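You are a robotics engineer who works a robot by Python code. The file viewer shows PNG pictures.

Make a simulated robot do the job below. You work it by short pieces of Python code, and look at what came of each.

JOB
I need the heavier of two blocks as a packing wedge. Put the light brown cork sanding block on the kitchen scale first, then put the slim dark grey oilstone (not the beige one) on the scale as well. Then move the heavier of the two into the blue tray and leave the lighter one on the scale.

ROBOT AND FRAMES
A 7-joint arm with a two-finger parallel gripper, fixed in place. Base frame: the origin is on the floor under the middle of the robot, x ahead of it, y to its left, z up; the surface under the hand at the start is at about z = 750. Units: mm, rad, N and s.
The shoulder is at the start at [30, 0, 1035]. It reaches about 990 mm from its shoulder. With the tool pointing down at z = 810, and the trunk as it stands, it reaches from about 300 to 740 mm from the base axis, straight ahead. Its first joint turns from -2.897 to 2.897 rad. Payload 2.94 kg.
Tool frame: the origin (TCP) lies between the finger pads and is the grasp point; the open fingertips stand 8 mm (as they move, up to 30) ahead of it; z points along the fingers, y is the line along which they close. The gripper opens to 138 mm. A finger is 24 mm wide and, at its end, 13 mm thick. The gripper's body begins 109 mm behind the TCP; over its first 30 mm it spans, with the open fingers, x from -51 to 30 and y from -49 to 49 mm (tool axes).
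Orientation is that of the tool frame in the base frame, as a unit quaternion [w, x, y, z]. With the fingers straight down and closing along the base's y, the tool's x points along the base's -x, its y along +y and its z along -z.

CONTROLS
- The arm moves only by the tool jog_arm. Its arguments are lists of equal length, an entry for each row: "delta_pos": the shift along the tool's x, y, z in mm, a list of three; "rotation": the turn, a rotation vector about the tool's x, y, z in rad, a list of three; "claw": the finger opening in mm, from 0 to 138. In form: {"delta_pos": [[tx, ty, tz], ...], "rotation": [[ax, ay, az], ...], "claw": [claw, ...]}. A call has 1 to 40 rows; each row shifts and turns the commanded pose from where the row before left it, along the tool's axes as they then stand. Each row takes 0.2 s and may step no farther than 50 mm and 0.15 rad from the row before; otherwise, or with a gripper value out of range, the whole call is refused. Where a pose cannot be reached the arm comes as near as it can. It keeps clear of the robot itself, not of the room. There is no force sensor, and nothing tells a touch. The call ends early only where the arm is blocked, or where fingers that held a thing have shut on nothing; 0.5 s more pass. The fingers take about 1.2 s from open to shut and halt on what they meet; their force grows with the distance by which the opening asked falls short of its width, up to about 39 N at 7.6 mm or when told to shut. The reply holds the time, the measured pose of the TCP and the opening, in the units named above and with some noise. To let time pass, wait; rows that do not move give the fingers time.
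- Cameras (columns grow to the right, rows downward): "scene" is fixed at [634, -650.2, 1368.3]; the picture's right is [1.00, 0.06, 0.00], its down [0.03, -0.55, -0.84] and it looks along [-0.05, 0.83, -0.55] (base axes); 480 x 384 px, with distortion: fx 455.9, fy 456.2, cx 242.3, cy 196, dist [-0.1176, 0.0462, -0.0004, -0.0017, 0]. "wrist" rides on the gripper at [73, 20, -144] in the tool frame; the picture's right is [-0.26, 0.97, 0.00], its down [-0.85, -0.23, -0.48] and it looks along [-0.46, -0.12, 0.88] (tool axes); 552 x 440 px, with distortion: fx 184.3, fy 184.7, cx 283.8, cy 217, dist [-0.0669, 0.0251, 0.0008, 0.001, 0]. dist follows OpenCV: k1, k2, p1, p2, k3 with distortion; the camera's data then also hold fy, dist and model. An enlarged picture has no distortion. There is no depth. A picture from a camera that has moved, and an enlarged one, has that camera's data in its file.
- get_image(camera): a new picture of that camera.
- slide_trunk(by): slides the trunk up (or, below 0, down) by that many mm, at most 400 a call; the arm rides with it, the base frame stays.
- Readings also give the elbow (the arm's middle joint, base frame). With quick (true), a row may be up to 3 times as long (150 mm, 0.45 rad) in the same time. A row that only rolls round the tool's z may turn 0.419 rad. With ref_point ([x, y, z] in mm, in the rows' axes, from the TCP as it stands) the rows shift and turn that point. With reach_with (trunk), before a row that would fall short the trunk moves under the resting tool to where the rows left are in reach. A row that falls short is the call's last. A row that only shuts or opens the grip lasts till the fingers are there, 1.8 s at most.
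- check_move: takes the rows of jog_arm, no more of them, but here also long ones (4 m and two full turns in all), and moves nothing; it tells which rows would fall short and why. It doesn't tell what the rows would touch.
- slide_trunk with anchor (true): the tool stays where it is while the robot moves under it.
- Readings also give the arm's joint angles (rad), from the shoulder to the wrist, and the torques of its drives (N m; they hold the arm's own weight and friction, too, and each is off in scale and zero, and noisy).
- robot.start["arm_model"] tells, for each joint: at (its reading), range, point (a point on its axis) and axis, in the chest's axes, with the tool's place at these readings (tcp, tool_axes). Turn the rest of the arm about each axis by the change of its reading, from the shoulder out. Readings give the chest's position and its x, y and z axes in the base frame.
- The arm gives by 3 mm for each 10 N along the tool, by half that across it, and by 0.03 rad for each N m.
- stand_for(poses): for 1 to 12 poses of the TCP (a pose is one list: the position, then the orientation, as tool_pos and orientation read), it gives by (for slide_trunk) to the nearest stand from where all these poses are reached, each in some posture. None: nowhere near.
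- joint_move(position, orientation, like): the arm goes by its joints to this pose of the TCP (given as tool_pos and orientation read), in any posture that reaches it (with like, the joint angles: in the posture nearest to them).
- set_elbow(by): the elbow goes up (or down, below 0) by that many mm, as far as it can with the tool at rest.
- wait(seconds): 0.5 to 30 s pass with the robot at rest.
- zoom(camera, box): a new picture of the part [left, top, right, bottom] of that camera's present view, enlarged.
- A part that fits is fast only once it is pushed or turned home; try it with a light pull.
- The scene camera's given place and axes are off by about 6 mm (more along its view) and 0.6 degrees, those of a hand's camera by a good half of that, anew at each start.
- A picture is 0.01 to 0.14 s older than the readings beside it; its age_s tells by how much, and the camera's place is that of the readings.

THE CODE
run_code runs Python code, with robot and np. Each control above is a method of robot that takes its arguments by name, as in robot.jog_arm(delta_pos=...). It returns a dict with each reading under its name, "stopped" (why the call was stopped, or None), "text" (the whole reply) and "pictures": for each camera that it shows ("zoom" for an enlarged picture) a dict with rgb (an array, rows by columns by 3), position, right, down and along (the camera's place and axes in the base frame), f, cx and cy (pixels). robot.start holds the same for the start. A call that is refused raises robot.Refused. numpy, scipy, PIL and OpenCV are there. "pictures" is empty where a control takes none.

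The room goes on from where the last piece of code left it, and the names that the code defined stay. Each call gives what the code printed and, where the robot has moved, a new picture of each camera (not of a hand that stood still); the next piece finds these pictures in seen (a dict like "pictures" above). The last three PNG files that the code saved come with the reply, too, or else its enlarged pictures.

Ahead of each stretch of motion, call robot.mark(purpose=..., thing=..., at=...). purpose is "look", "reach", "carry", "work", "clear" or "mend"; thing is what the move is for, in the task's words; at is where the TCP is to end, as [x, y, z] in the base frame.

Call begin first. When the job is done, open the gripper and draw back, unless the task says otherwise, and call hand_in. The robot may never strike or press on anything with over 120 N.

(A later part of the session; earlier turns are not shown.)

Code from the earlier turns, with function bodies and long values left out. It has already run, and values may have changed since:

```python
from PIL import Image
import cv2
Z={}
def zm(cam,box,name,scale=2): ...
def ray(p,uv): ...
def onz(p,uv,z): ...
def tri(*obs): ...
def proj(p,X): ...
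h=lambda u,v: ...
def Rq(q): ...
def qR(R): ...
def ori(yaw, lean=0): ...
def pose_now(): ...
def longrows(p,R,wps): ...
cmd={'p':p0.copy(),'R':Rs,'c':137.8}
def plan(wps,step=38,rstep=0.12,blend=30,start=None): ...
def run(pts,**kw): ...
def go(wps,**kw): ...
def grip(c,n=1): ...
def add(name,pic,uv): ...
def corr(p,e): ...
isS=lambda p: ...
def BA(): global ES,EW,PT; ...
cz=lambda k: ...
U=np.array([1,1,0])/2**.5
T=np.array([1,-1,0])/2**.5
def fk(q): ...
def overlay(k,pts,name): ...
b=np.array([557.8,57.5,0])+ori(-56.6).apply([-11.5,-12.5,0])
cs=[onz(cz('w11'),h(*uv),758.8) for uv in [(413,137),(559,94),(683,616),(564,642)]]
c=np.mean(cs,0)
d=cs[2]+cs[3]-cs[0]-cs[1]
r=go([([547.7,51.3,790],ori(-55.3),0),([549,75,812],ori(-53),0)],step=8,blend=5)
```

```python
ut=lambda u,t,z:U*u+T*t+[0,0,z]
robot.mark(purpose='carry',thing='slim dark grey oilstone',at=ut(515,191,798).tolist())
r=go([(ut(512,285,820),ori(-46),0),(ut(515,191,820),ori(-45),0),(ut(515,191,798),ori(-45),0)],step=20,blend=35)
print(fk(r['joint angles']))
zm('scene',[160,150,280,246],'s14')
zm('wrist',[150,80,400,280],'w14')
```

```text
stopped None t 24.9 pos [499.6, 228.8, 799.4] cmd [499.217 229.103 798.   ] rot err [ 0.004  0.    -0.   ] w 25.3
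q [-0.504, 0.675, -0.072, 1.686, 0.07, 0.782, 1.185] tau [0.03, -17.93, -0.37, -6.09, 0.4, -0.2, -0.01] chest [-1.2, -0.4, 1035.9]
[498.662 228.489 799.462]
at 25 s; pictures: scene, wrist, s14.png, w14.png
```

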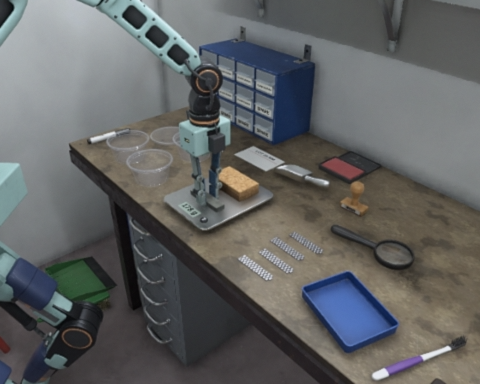

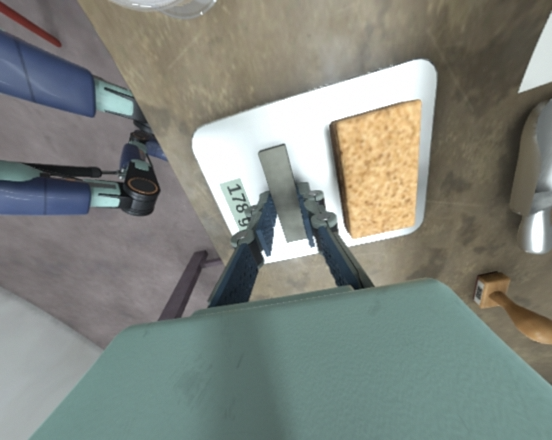

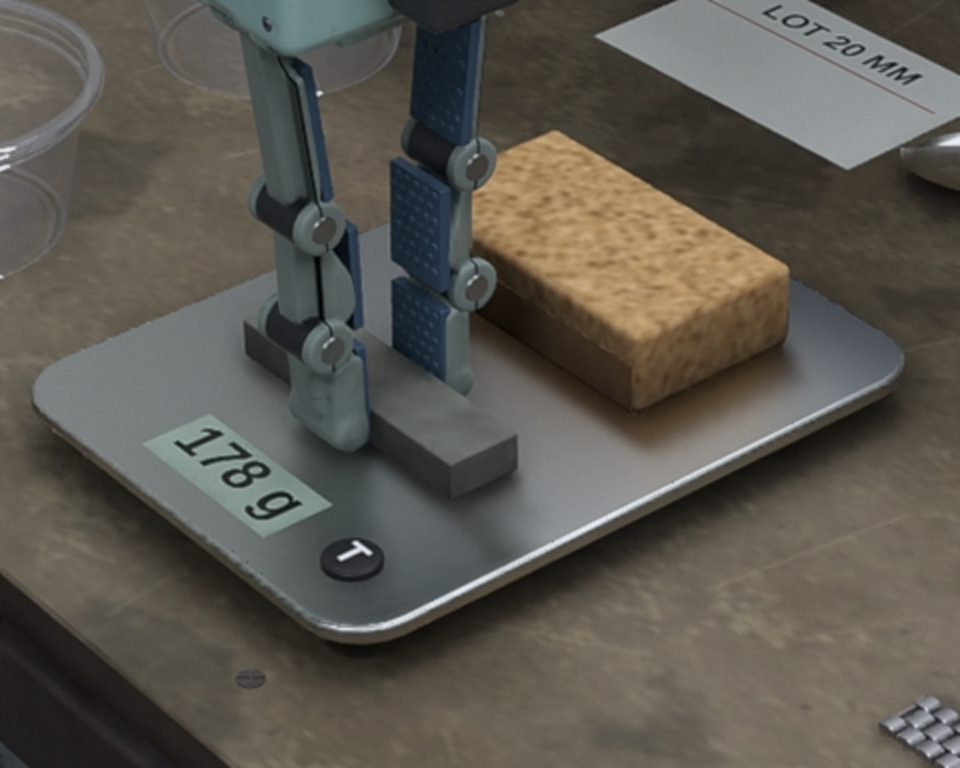

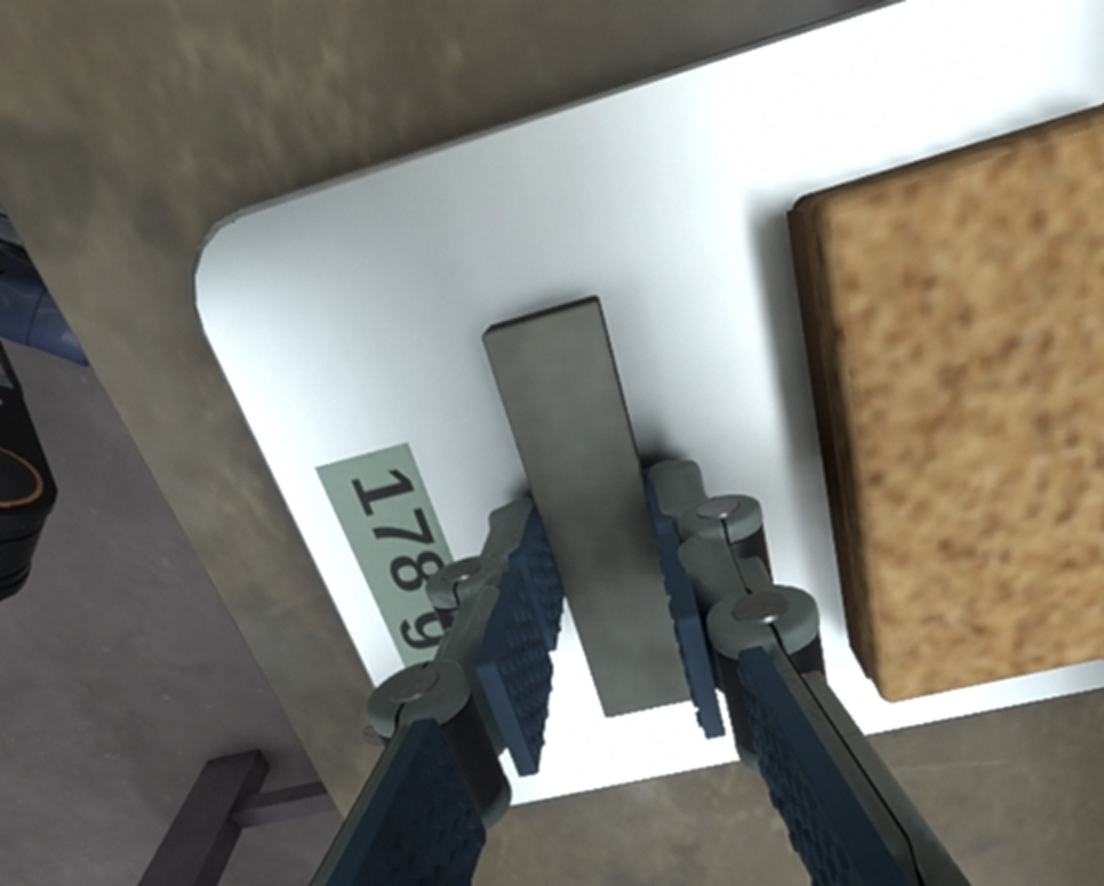

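```python
def tcp_of(tip,R): return np.array(tip,float)-R.apply([0,0,31])
Rl=ori(-45,19);P=tcp_of(ut(515,191,795),Rl)
robot.mark(purpose='clear',thing='slim dark grey oilstone',at=P.tolist())
r=grip(44)
r=go([(cmd['p']+[0,0,10],ori(-45,1),44),(P,Rl,44)],step=25,rstep=0.09,blend=8)
robot.wait(seconds=1.0)
zm('scene',[160,150,280,246],'s15')
zm('wrist',[200,130,370,270],'w15')
zm('scene',[295,264,405,356],'s16')
```

```text
stopped None t 25.7 pos [498.6, 228.7, 797.8] cmd [499.217 229.103 798.   ] rot err [ 0.005  0.002 -0.   ] w 44.2
q [-0.504, 0.677, -0.072, 1.686, 0.07, 0.78, 1.185] tau [-0.09, -19.4, -1.02, -5.8, 0.21, -0.21, 0.03] chest [-1.1, -0.3, 1035.8]
stopped None t 27.4 pos [492.2, 236.1, 826.0] cmd [492.081 236.239 824.311] rot err [-0.001  0.004  0.003] w 44.2
q [-0.878, 0.627, -0.311, 1.773, -0.22, 0.726, 1.571] tau [-0.39, -18.31, -2.79, -5.78, -0.24, -0.14, 0.07] chest [-1.2, -0.3, 1035.8]
at 28 s; pictures: scene, wrist, s15.png, w15.png, s16.png
```

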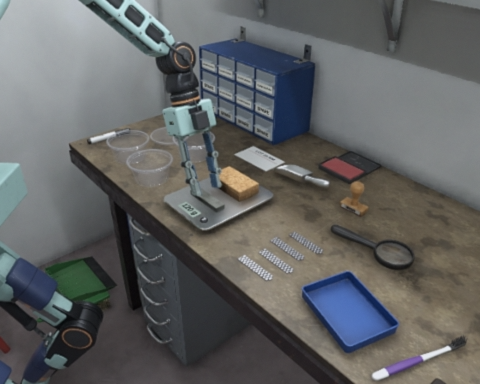

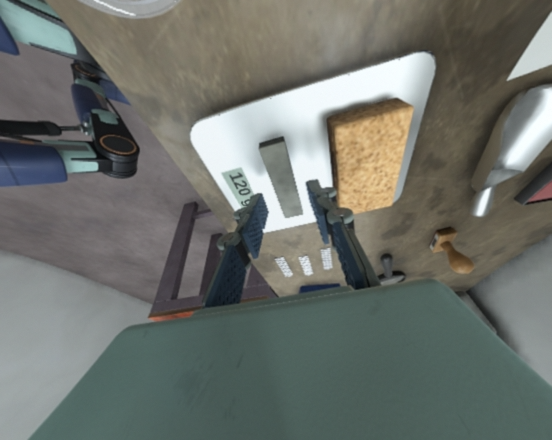

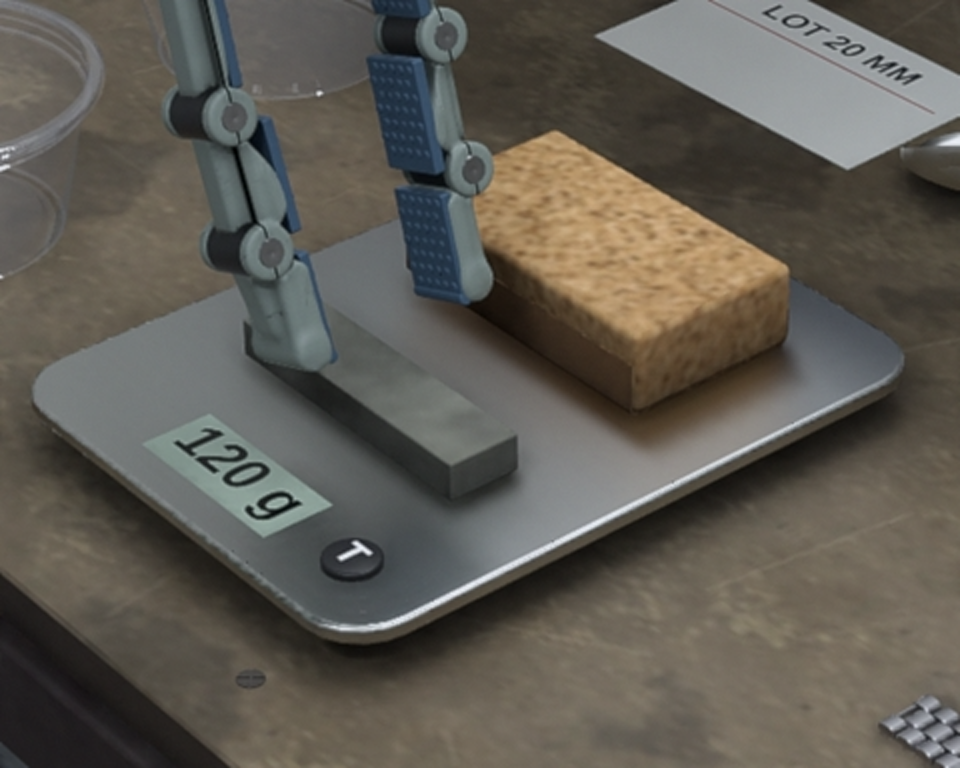

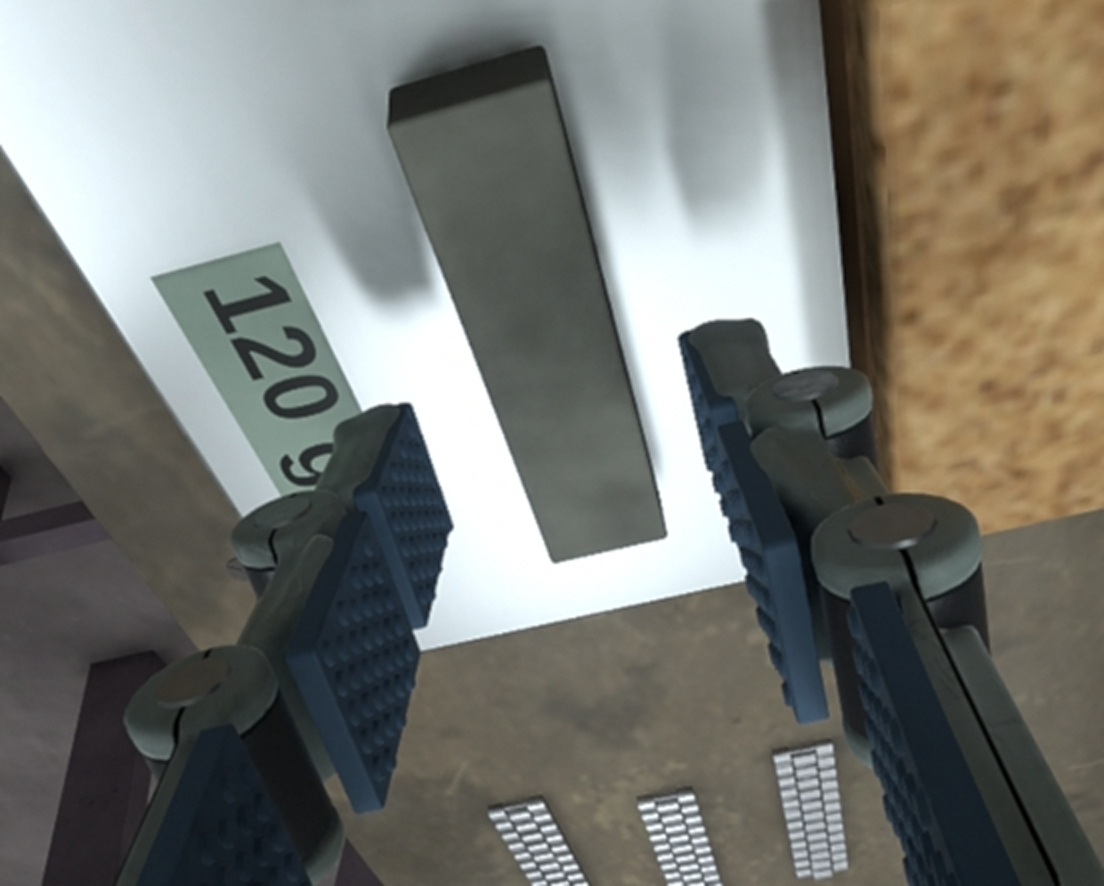

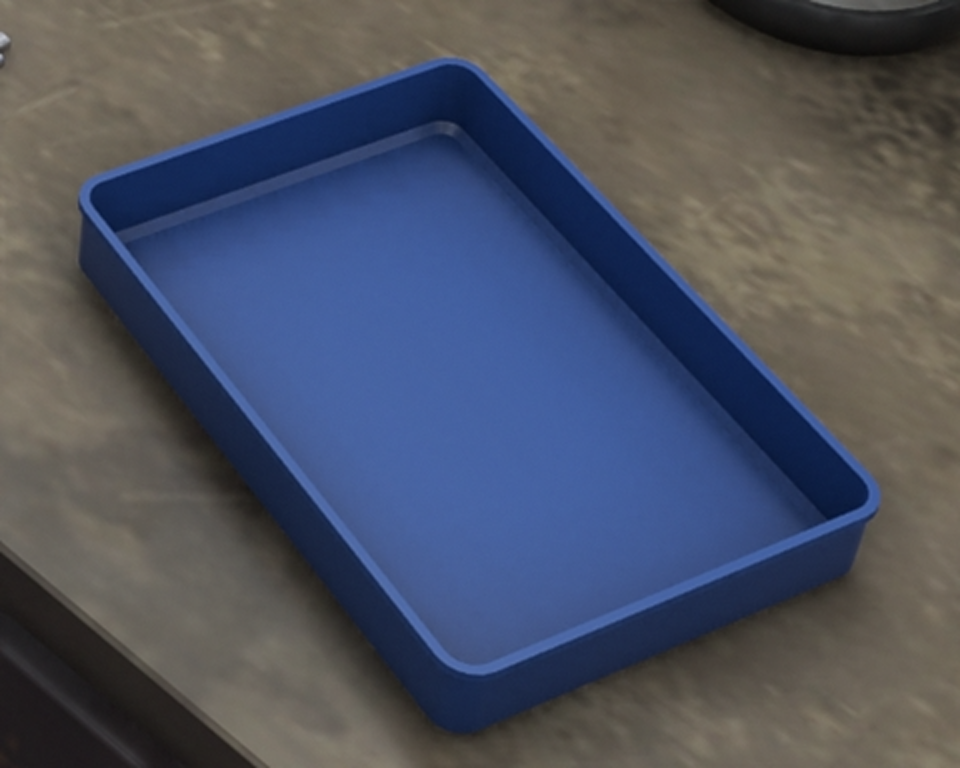

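```python
for k,(a,b) in {'t1':((101,292),(484,443)),'t2':((318,214),(622,540)),'t4':((318,568),(336,568))}.items(): print(k,tri((cz('a'),h(*a)),(cz('c'),h(*b))))
tc=[onz(cz('s16'),h(*uv),766.5) for uv in [(72,187),(463,51),(890,507),(460,684)]]
TC=np.mean(tc,0);d=tc[2]+tc[3]-tc[0]-tc[1];print(tc,TC,np.degrees(np.arctan2(d[1],d[0])),np.linalg.norm(d)/2,np.linalg.norm(tc[1]-tc[0]))
o,dd=ray(cz('s16'),h(462,733));Pr=onz(cz('s16'),h(468,675),766.5);print(Pr,o+dd*(Pr[1]+1.5-o[1])/dd[1])
cs=[onz(cz('w15'),h(*uv),776.8) for uv in [(387,125),(551,79),(667,538),(553,563)]]
c=np.mean(cs,0);d=cs[2]+cs[3]-cs[0]-cs[1];print(c,c@U,c@T,np.degrees(np.arctan2(d[1],d[0])))
for pos,yaw in [([785,-72],-40),([785,-72],-35),([790,-76],-40),([780,-66],-40),([780,-66],-45),([795,-76],-40)]:
    Rt=ori(yaw,19)
    rr=robot.check_move(**longrows(cmd['p'],cmd['R'],[(tcp_of(pos+[805],Rt),Rt,44),(tcp_of(pos+[754],Rt),Rt,44)]))
    print(pos,yaw,rr['text'][:160])
```

```text
t1 (array([710.4, -36.1, 764.6]), [0.2, 0.2])
t2 (array([802.4,  13.4, 767.9]), [0.7, 0.7])
t4 (array([ 780.7, -168. ,  768.8]), [0.4, 0.4])
[array([708.295, -36.684, 766.5  ]), array([803.946,  16.97 , 766.5  ]), array([ 875.847, -115.681,  766.5  ]), array([ 780.268, -167.973,  766.5  ])] [792.089 -75.842 766.5  ] -61.4051736990166 150.3031444645857 109.67146669116337
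[ 782.131 -165.668  766.5  ] [ 783.974 -164.168  746.624]
[498.803 229.822 776.8  ] 515.2156858303592 190.1979156834681 -45.147034696564525
[785, -72] -40 every row is in reach
[785, -72] -35 every row is in reach
[790, -76] -40 every row is in reach
[780, -66] -40 every row is in reach
[780, -66] -45 every row is in reach
[795, -76] -40 every row is in reach
at 28 s; pictures: scene, wrist
```

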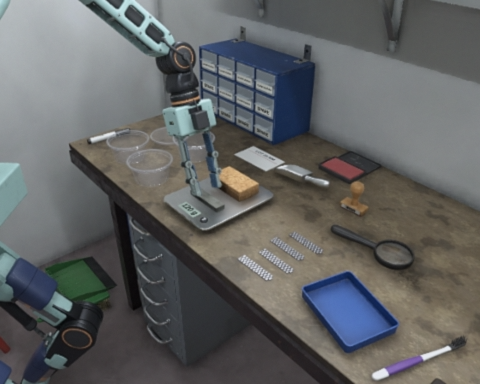

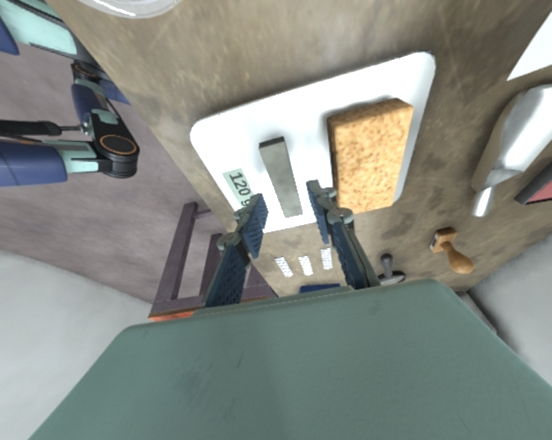

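```python
P=tcp_of(ut(515,193,770.2),Rl)
robot.mark(purpose='reach',thing='slim dark grey oilstone',at=P.tolist())
r=go([(P,Rl,44)],step=18)
zm('scene',[170,170,250,234],'s17')
r=grip(0)
print(fk(r['joint angles']))
zm('scene',[170,170,250,234],'s18')
zm('wrist',[200,130,370,270],'w18')
```

```text
stopped None t 29.6 pos [493.9, 234.4, 800.7] cmd [493.495 234.825 799.511] rot err [0.    0.006 0.003] w 44.2
q [-0.873, 0.672, -0.311, 1.782, -0.216, 0.672, 1.58] tau [-0.37, -18.25, -2.61, -5.73, -0.12, -0.12, 0.06] chest [-1.1, -0.3, 1035.8]
stopped None t 30.4 pos [493.9, 234.3, 800.8] cmd [493.495 234.825 799.511] rot err [ 0.003 -0.006  0.006] w 25.1
q [-0.88, 0.67, -0.316, 1.792, -0.222, 0.66, 1.588] tau [0.45, -18.42, -2.55, -5.51, -0.07, 0.03, -0.01] chest [-1.1, -0.3, 1035.8]
[491.783 233.207 800.782]
at 30 s; pictures: scene, wrist, s17.png, s18.png, w18.png
```

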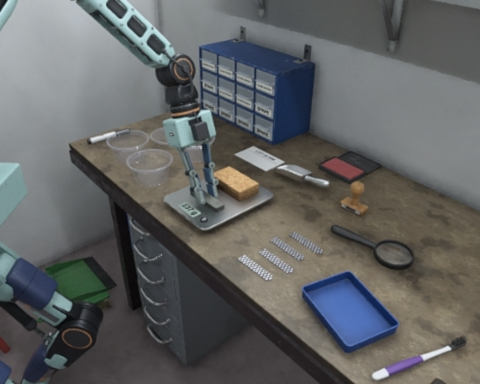

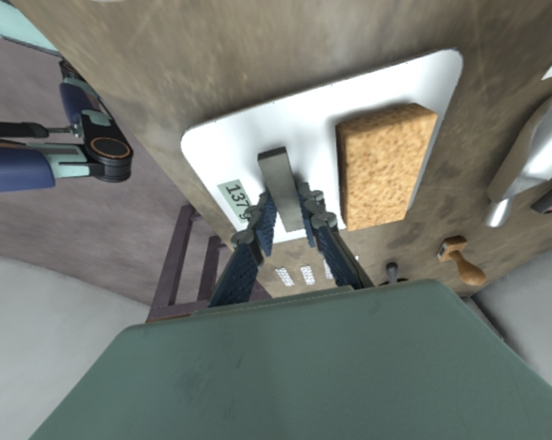

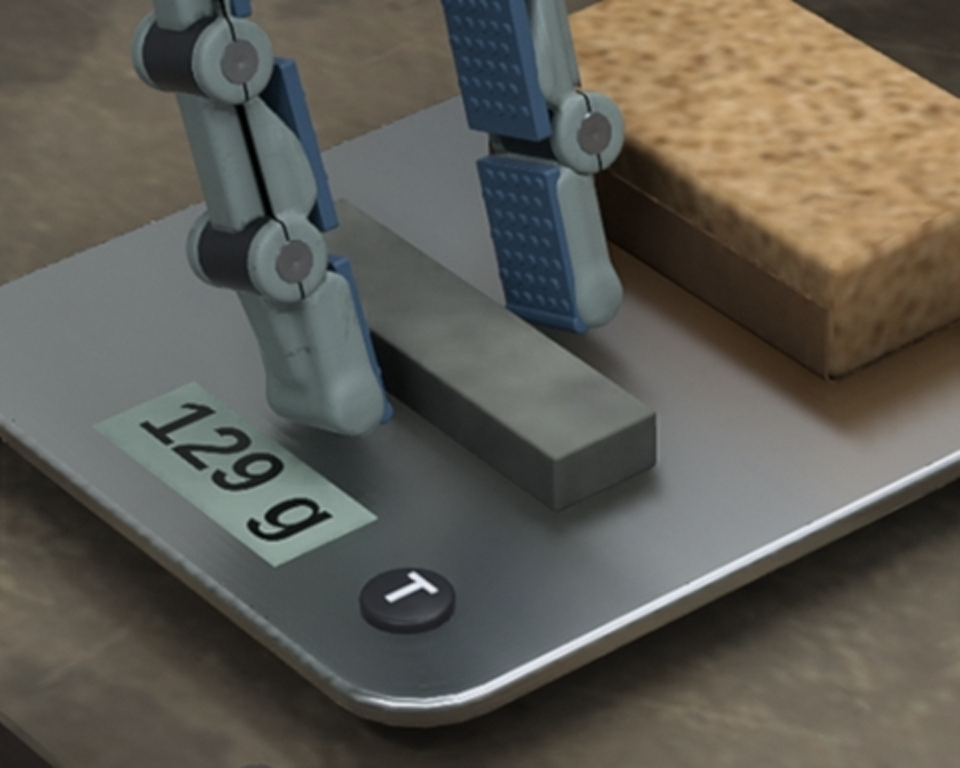

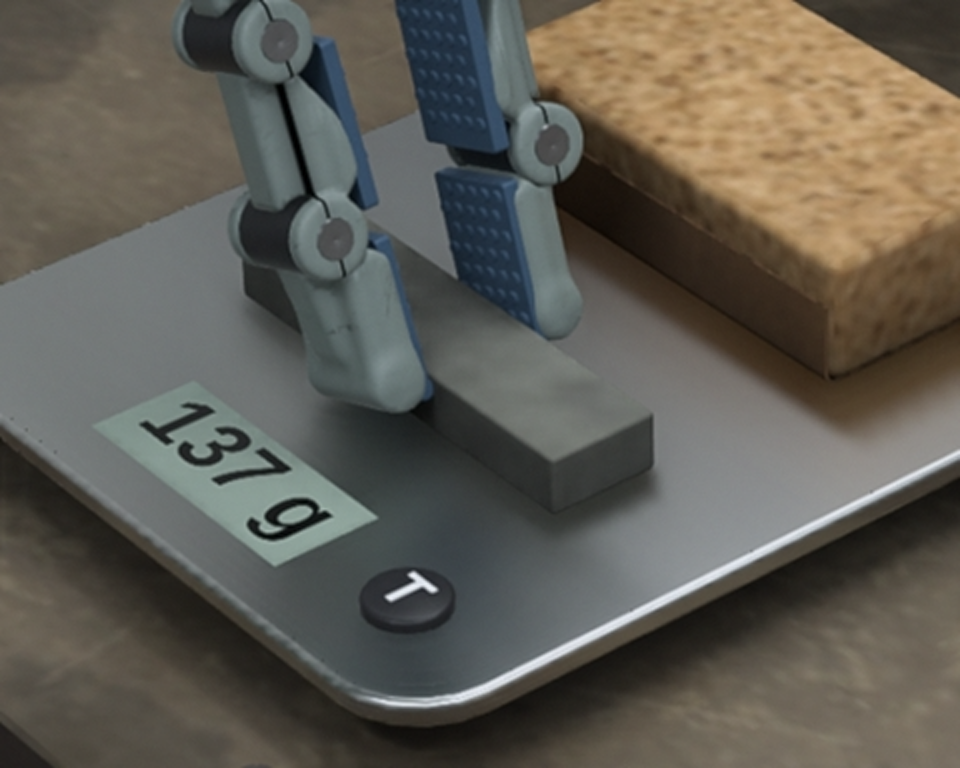

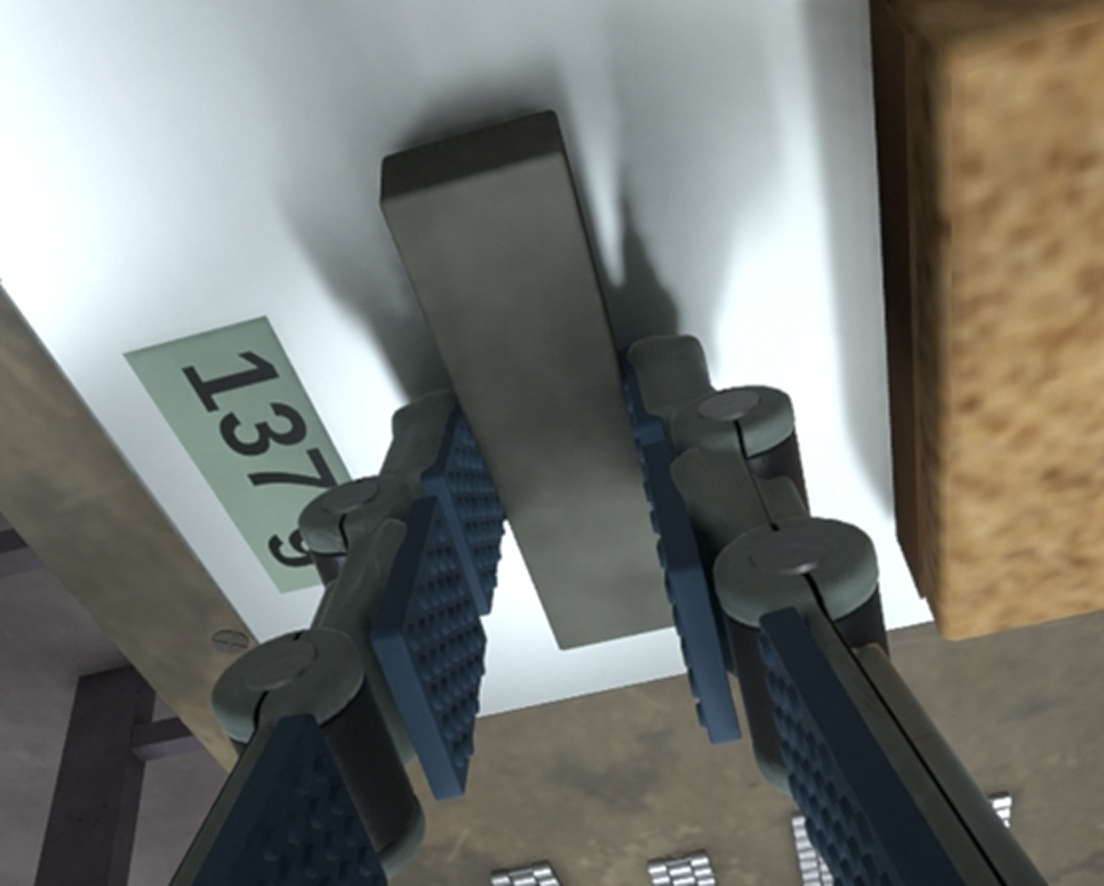

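```python
Rt=ori(-40,19);Pt=tcp_of([787,-74.5,754.5],Rt)
robot.mark(purpose='carry',thing='slim dark grey oilstone',at=Pt.tolist())
pre=[(cmd['p']+[0,0,z],Rl,0) for z in (2,6)]
pts=pre+plan([(tcp_of(ut(515,193,802),Rl),Rl,0),(tcp_of([787,-74.5,802],Rt),Rt,0),(tcp_of([787,-74.5,785],Rt),Rt,0)],step=22,blend=20,start=dict(p=pre[-1][0],R=Rl,c=0))
ck=robot.check_move(**longrows(cmd['p'],cmd['R'],pts))['text'];print(len(pts),ck)
assert 'every row' in ck
r=run(pts)
zm('scene',[285,240,415,356],'s19')
zm('wrist',[170,110,400,300],'w19')
```

```text
26 every row is in reach
stopped None t 36.0 pos [780.9, -68.5, 814.7] cmd [779.269 -68.013 814.311] rot err [-0.001  0.001 -0.001] w 25.1
q [-0.04, 1.14, -0.154, 0.771, -0.086, 0.977, 0.731] tau [-0.16, -26.8, -1.95, -8.31, -0.18, -0.68, 0.04] chest [-0.9, -0.3, 1035.8]
at 36 s; pictures: scene, wrist, s19.png, w19.png
```

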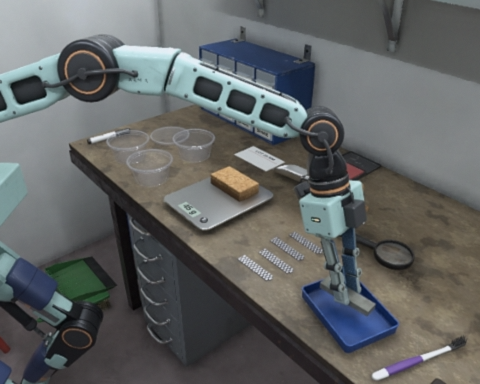

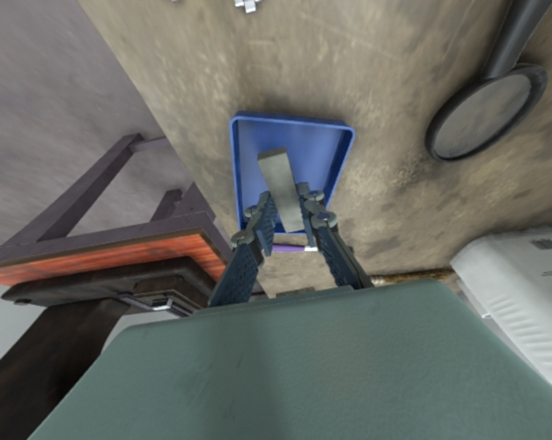

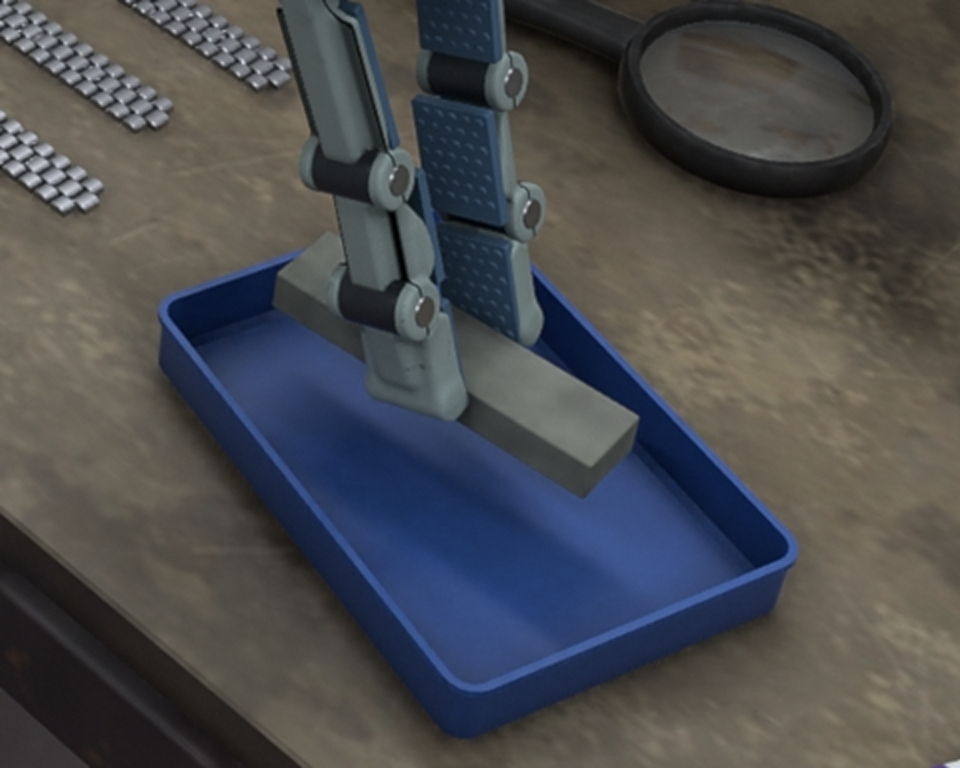

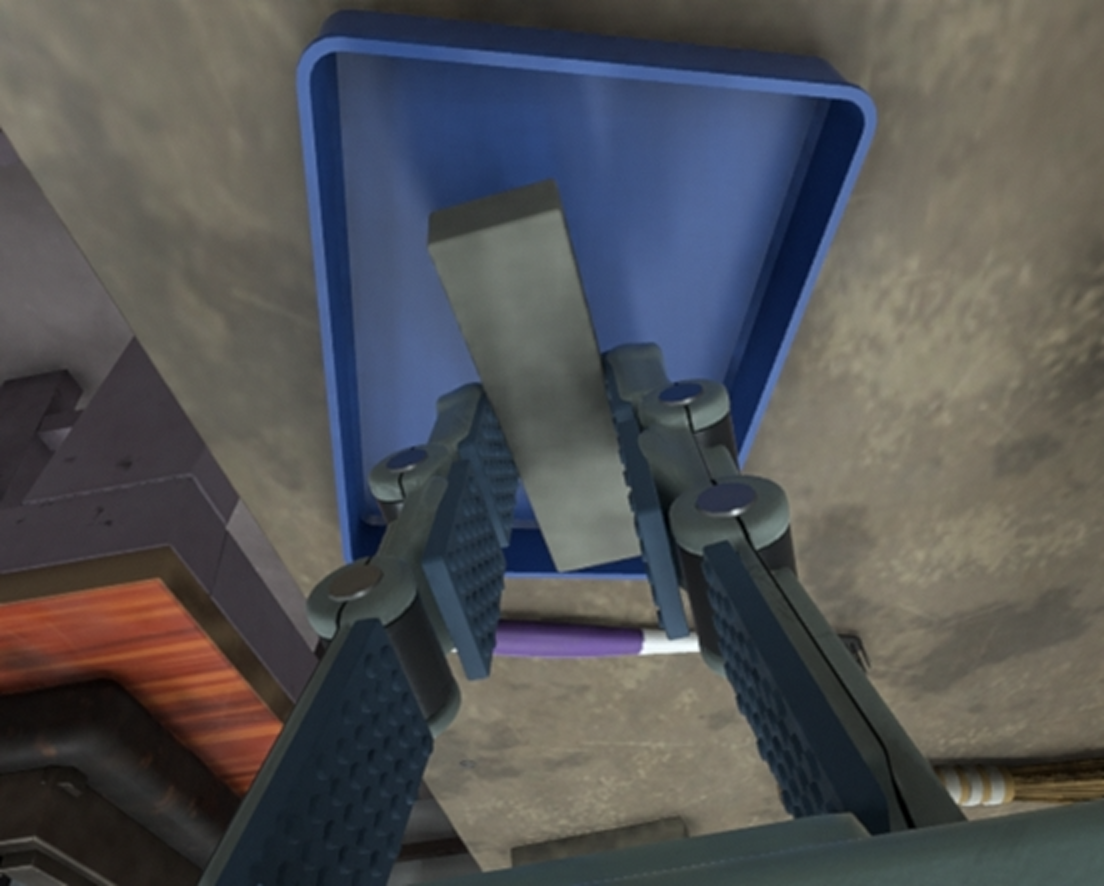

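```python
zm('wrist',[245,240,337,314],'w20')
Pt=tcp_of([787,-75,754.6],Rt)
r=go([(Pt,Rt,0)],step=14)
zm('scene',[295,264,405,356],'s21')
zm('wrist',[170,110,400,300],'w21')
```

```text
stopped None t 37.4 pos [779.8, -68.3, 784.4] cmd [779.269 -68.513 783.911] rot err [-0.001  0.001 -0.001] w 25.1
q [-0.044, 1.176, -0.155, 0.787, -0.086, 0.927, 0.742] tau [0.03, -25.62, -1.69, -8.54, -0.1, -0.54, 0.04] chest [-1.0, -0.3, 1035.8]
at 37 s; pictures: scene, wrist, w20.png, s21.png, w21.png
```

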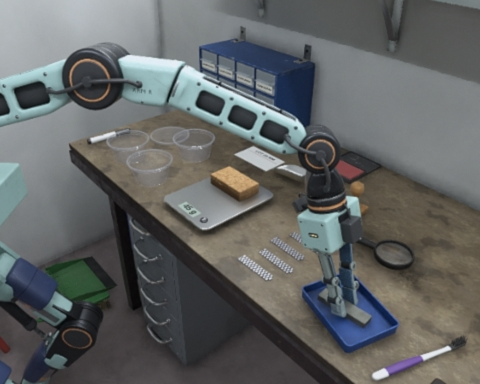

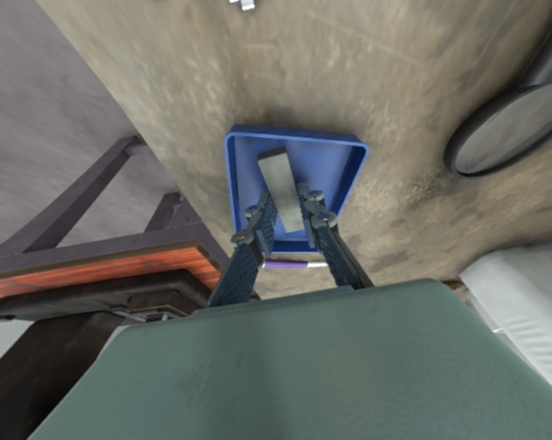

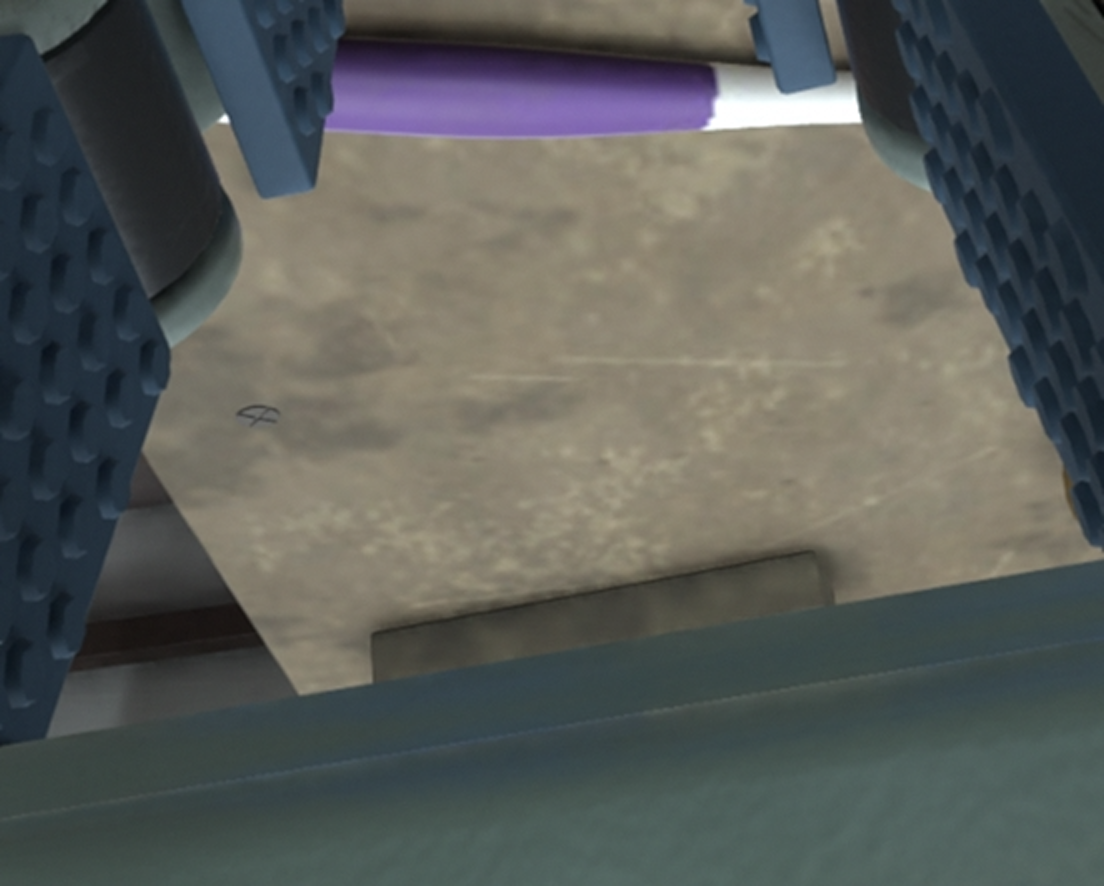

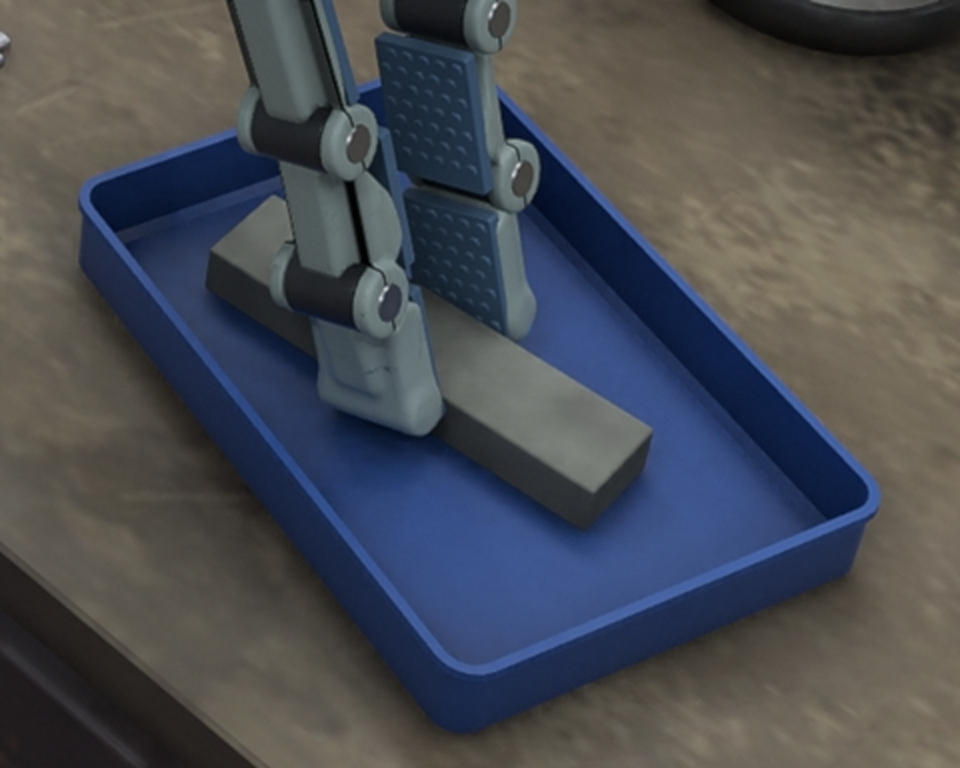

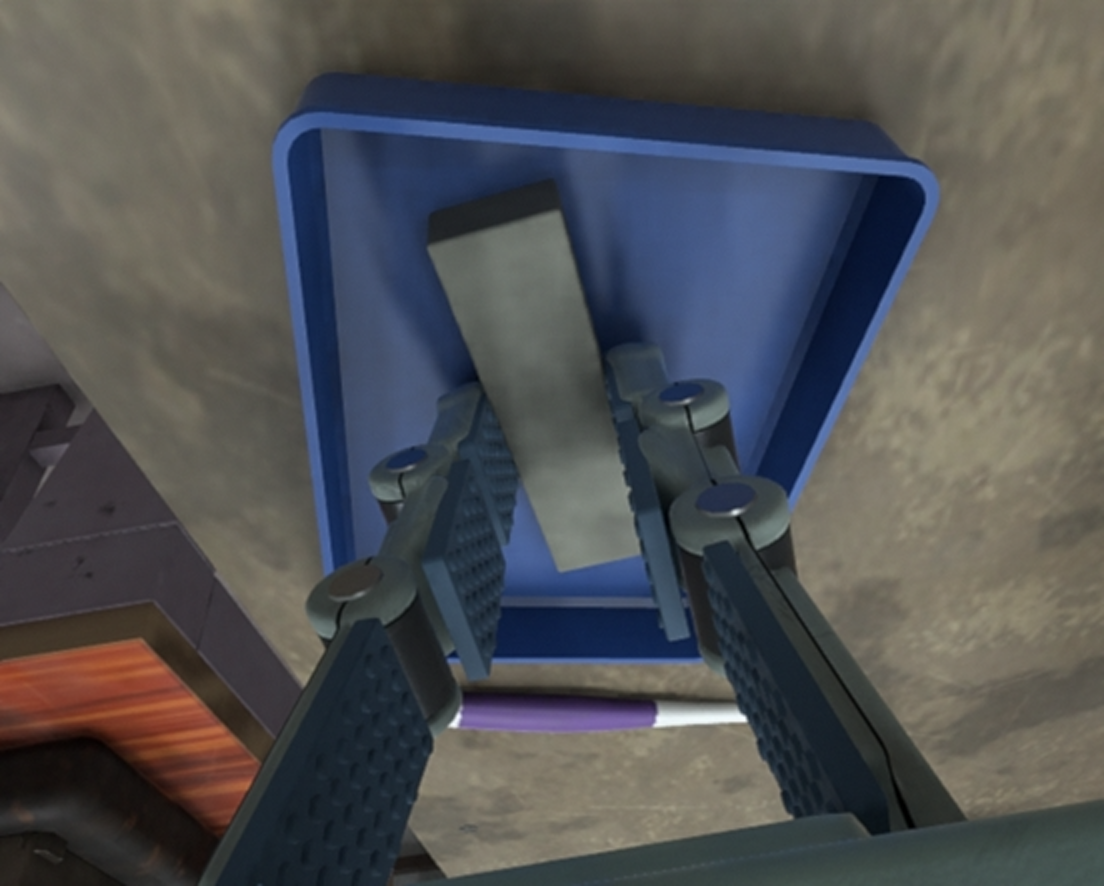

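```python
Pe=np.array([700,-20,940.])
robot.mark(purpose='clear',thing='slim dark grey oilstone',at=Pe.tolist())
r=grip(40)
r=go([(cmd['p']+Rt.apply([0,0,-55]),Rt,40),(Pe,Rt,100)],step=34,blend=25)
zm('scene',[160,150,280,246],'s22')
zm('scene',[295,264,405,356],'s23')
zm('wrist',[200,140,400,300],'w23')
```

```text
stopped None t 37.9 pos [779.9, -68.3, 784.5] cmd [779.269 -68.513 783.911] rot err [-0.001 -0.001 -0.001] w 39.8
q [-0.044, 1.178, -0.155, 0.785, -0.086, 0.927, 0.744] tau [-0.13, -26.01, -1.89, -7.72, -0.08, -0.54, 0.04] chest [-1.1, -0.3, 1035.8]
stopped None t 40.0 pos [701.5, -20.4, 940.7] cmd [700. -20. 940.] rot err [-0.001 -0.004  0.003] w 99.4
q [-0.169, 0.721, -0.19, 1.201, -0.117, 0.981, 0.789] tau [0.23, -21.35, -1.77, -8.16, 0.0, -0.44, -0.01] chest [-1.1, -0.3, 1035.8]
at 40 s; pictures: scene, wrist, s22.png, s23.png, w23.png
```

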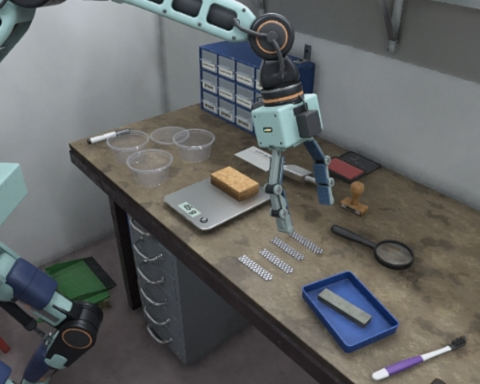

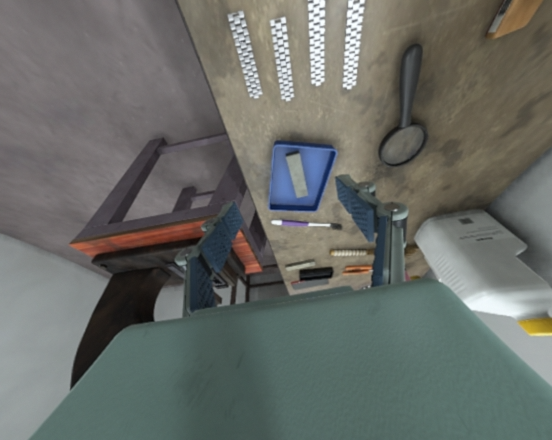

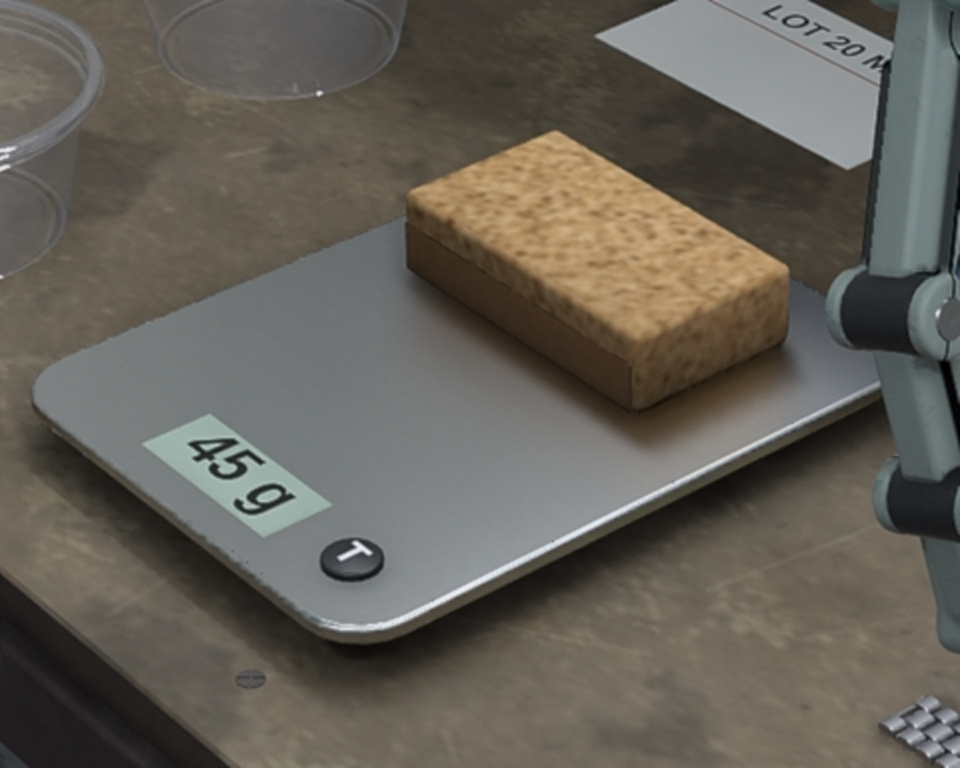

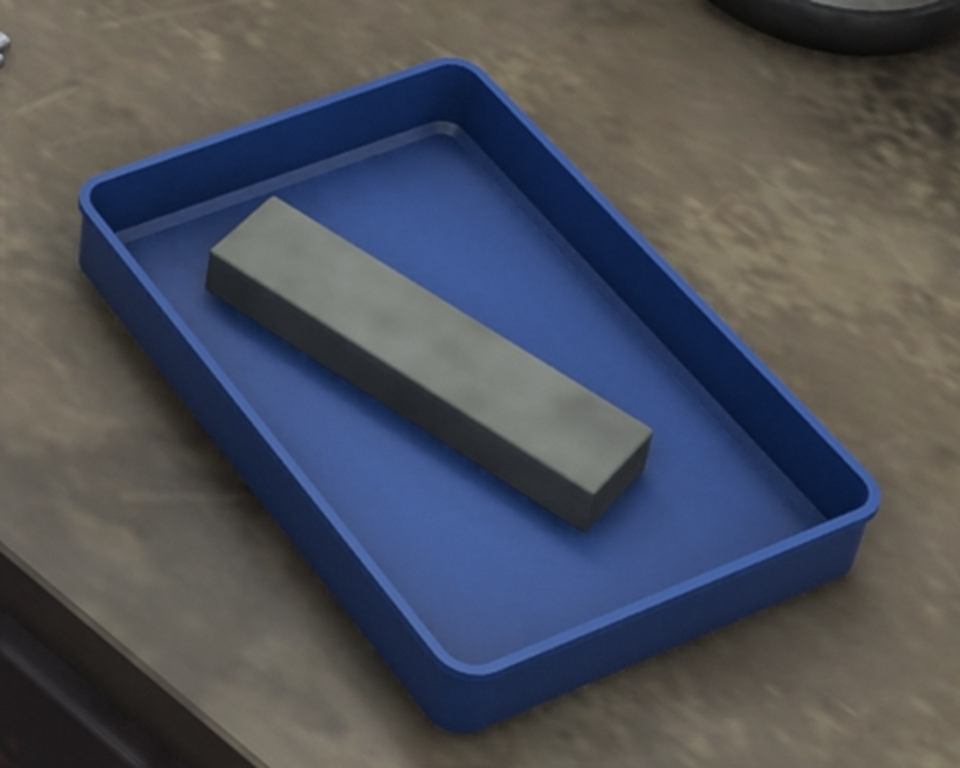

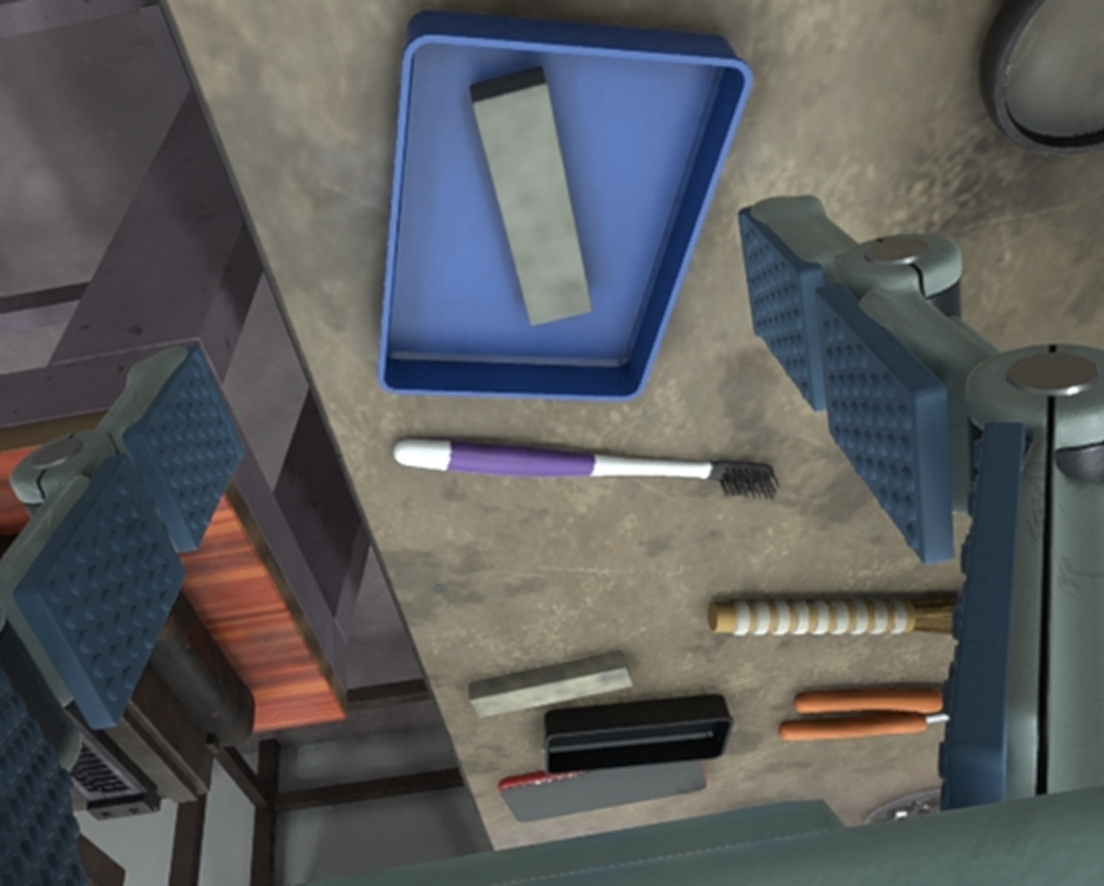

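Request:
hand_in()

```text
Handed in.
```

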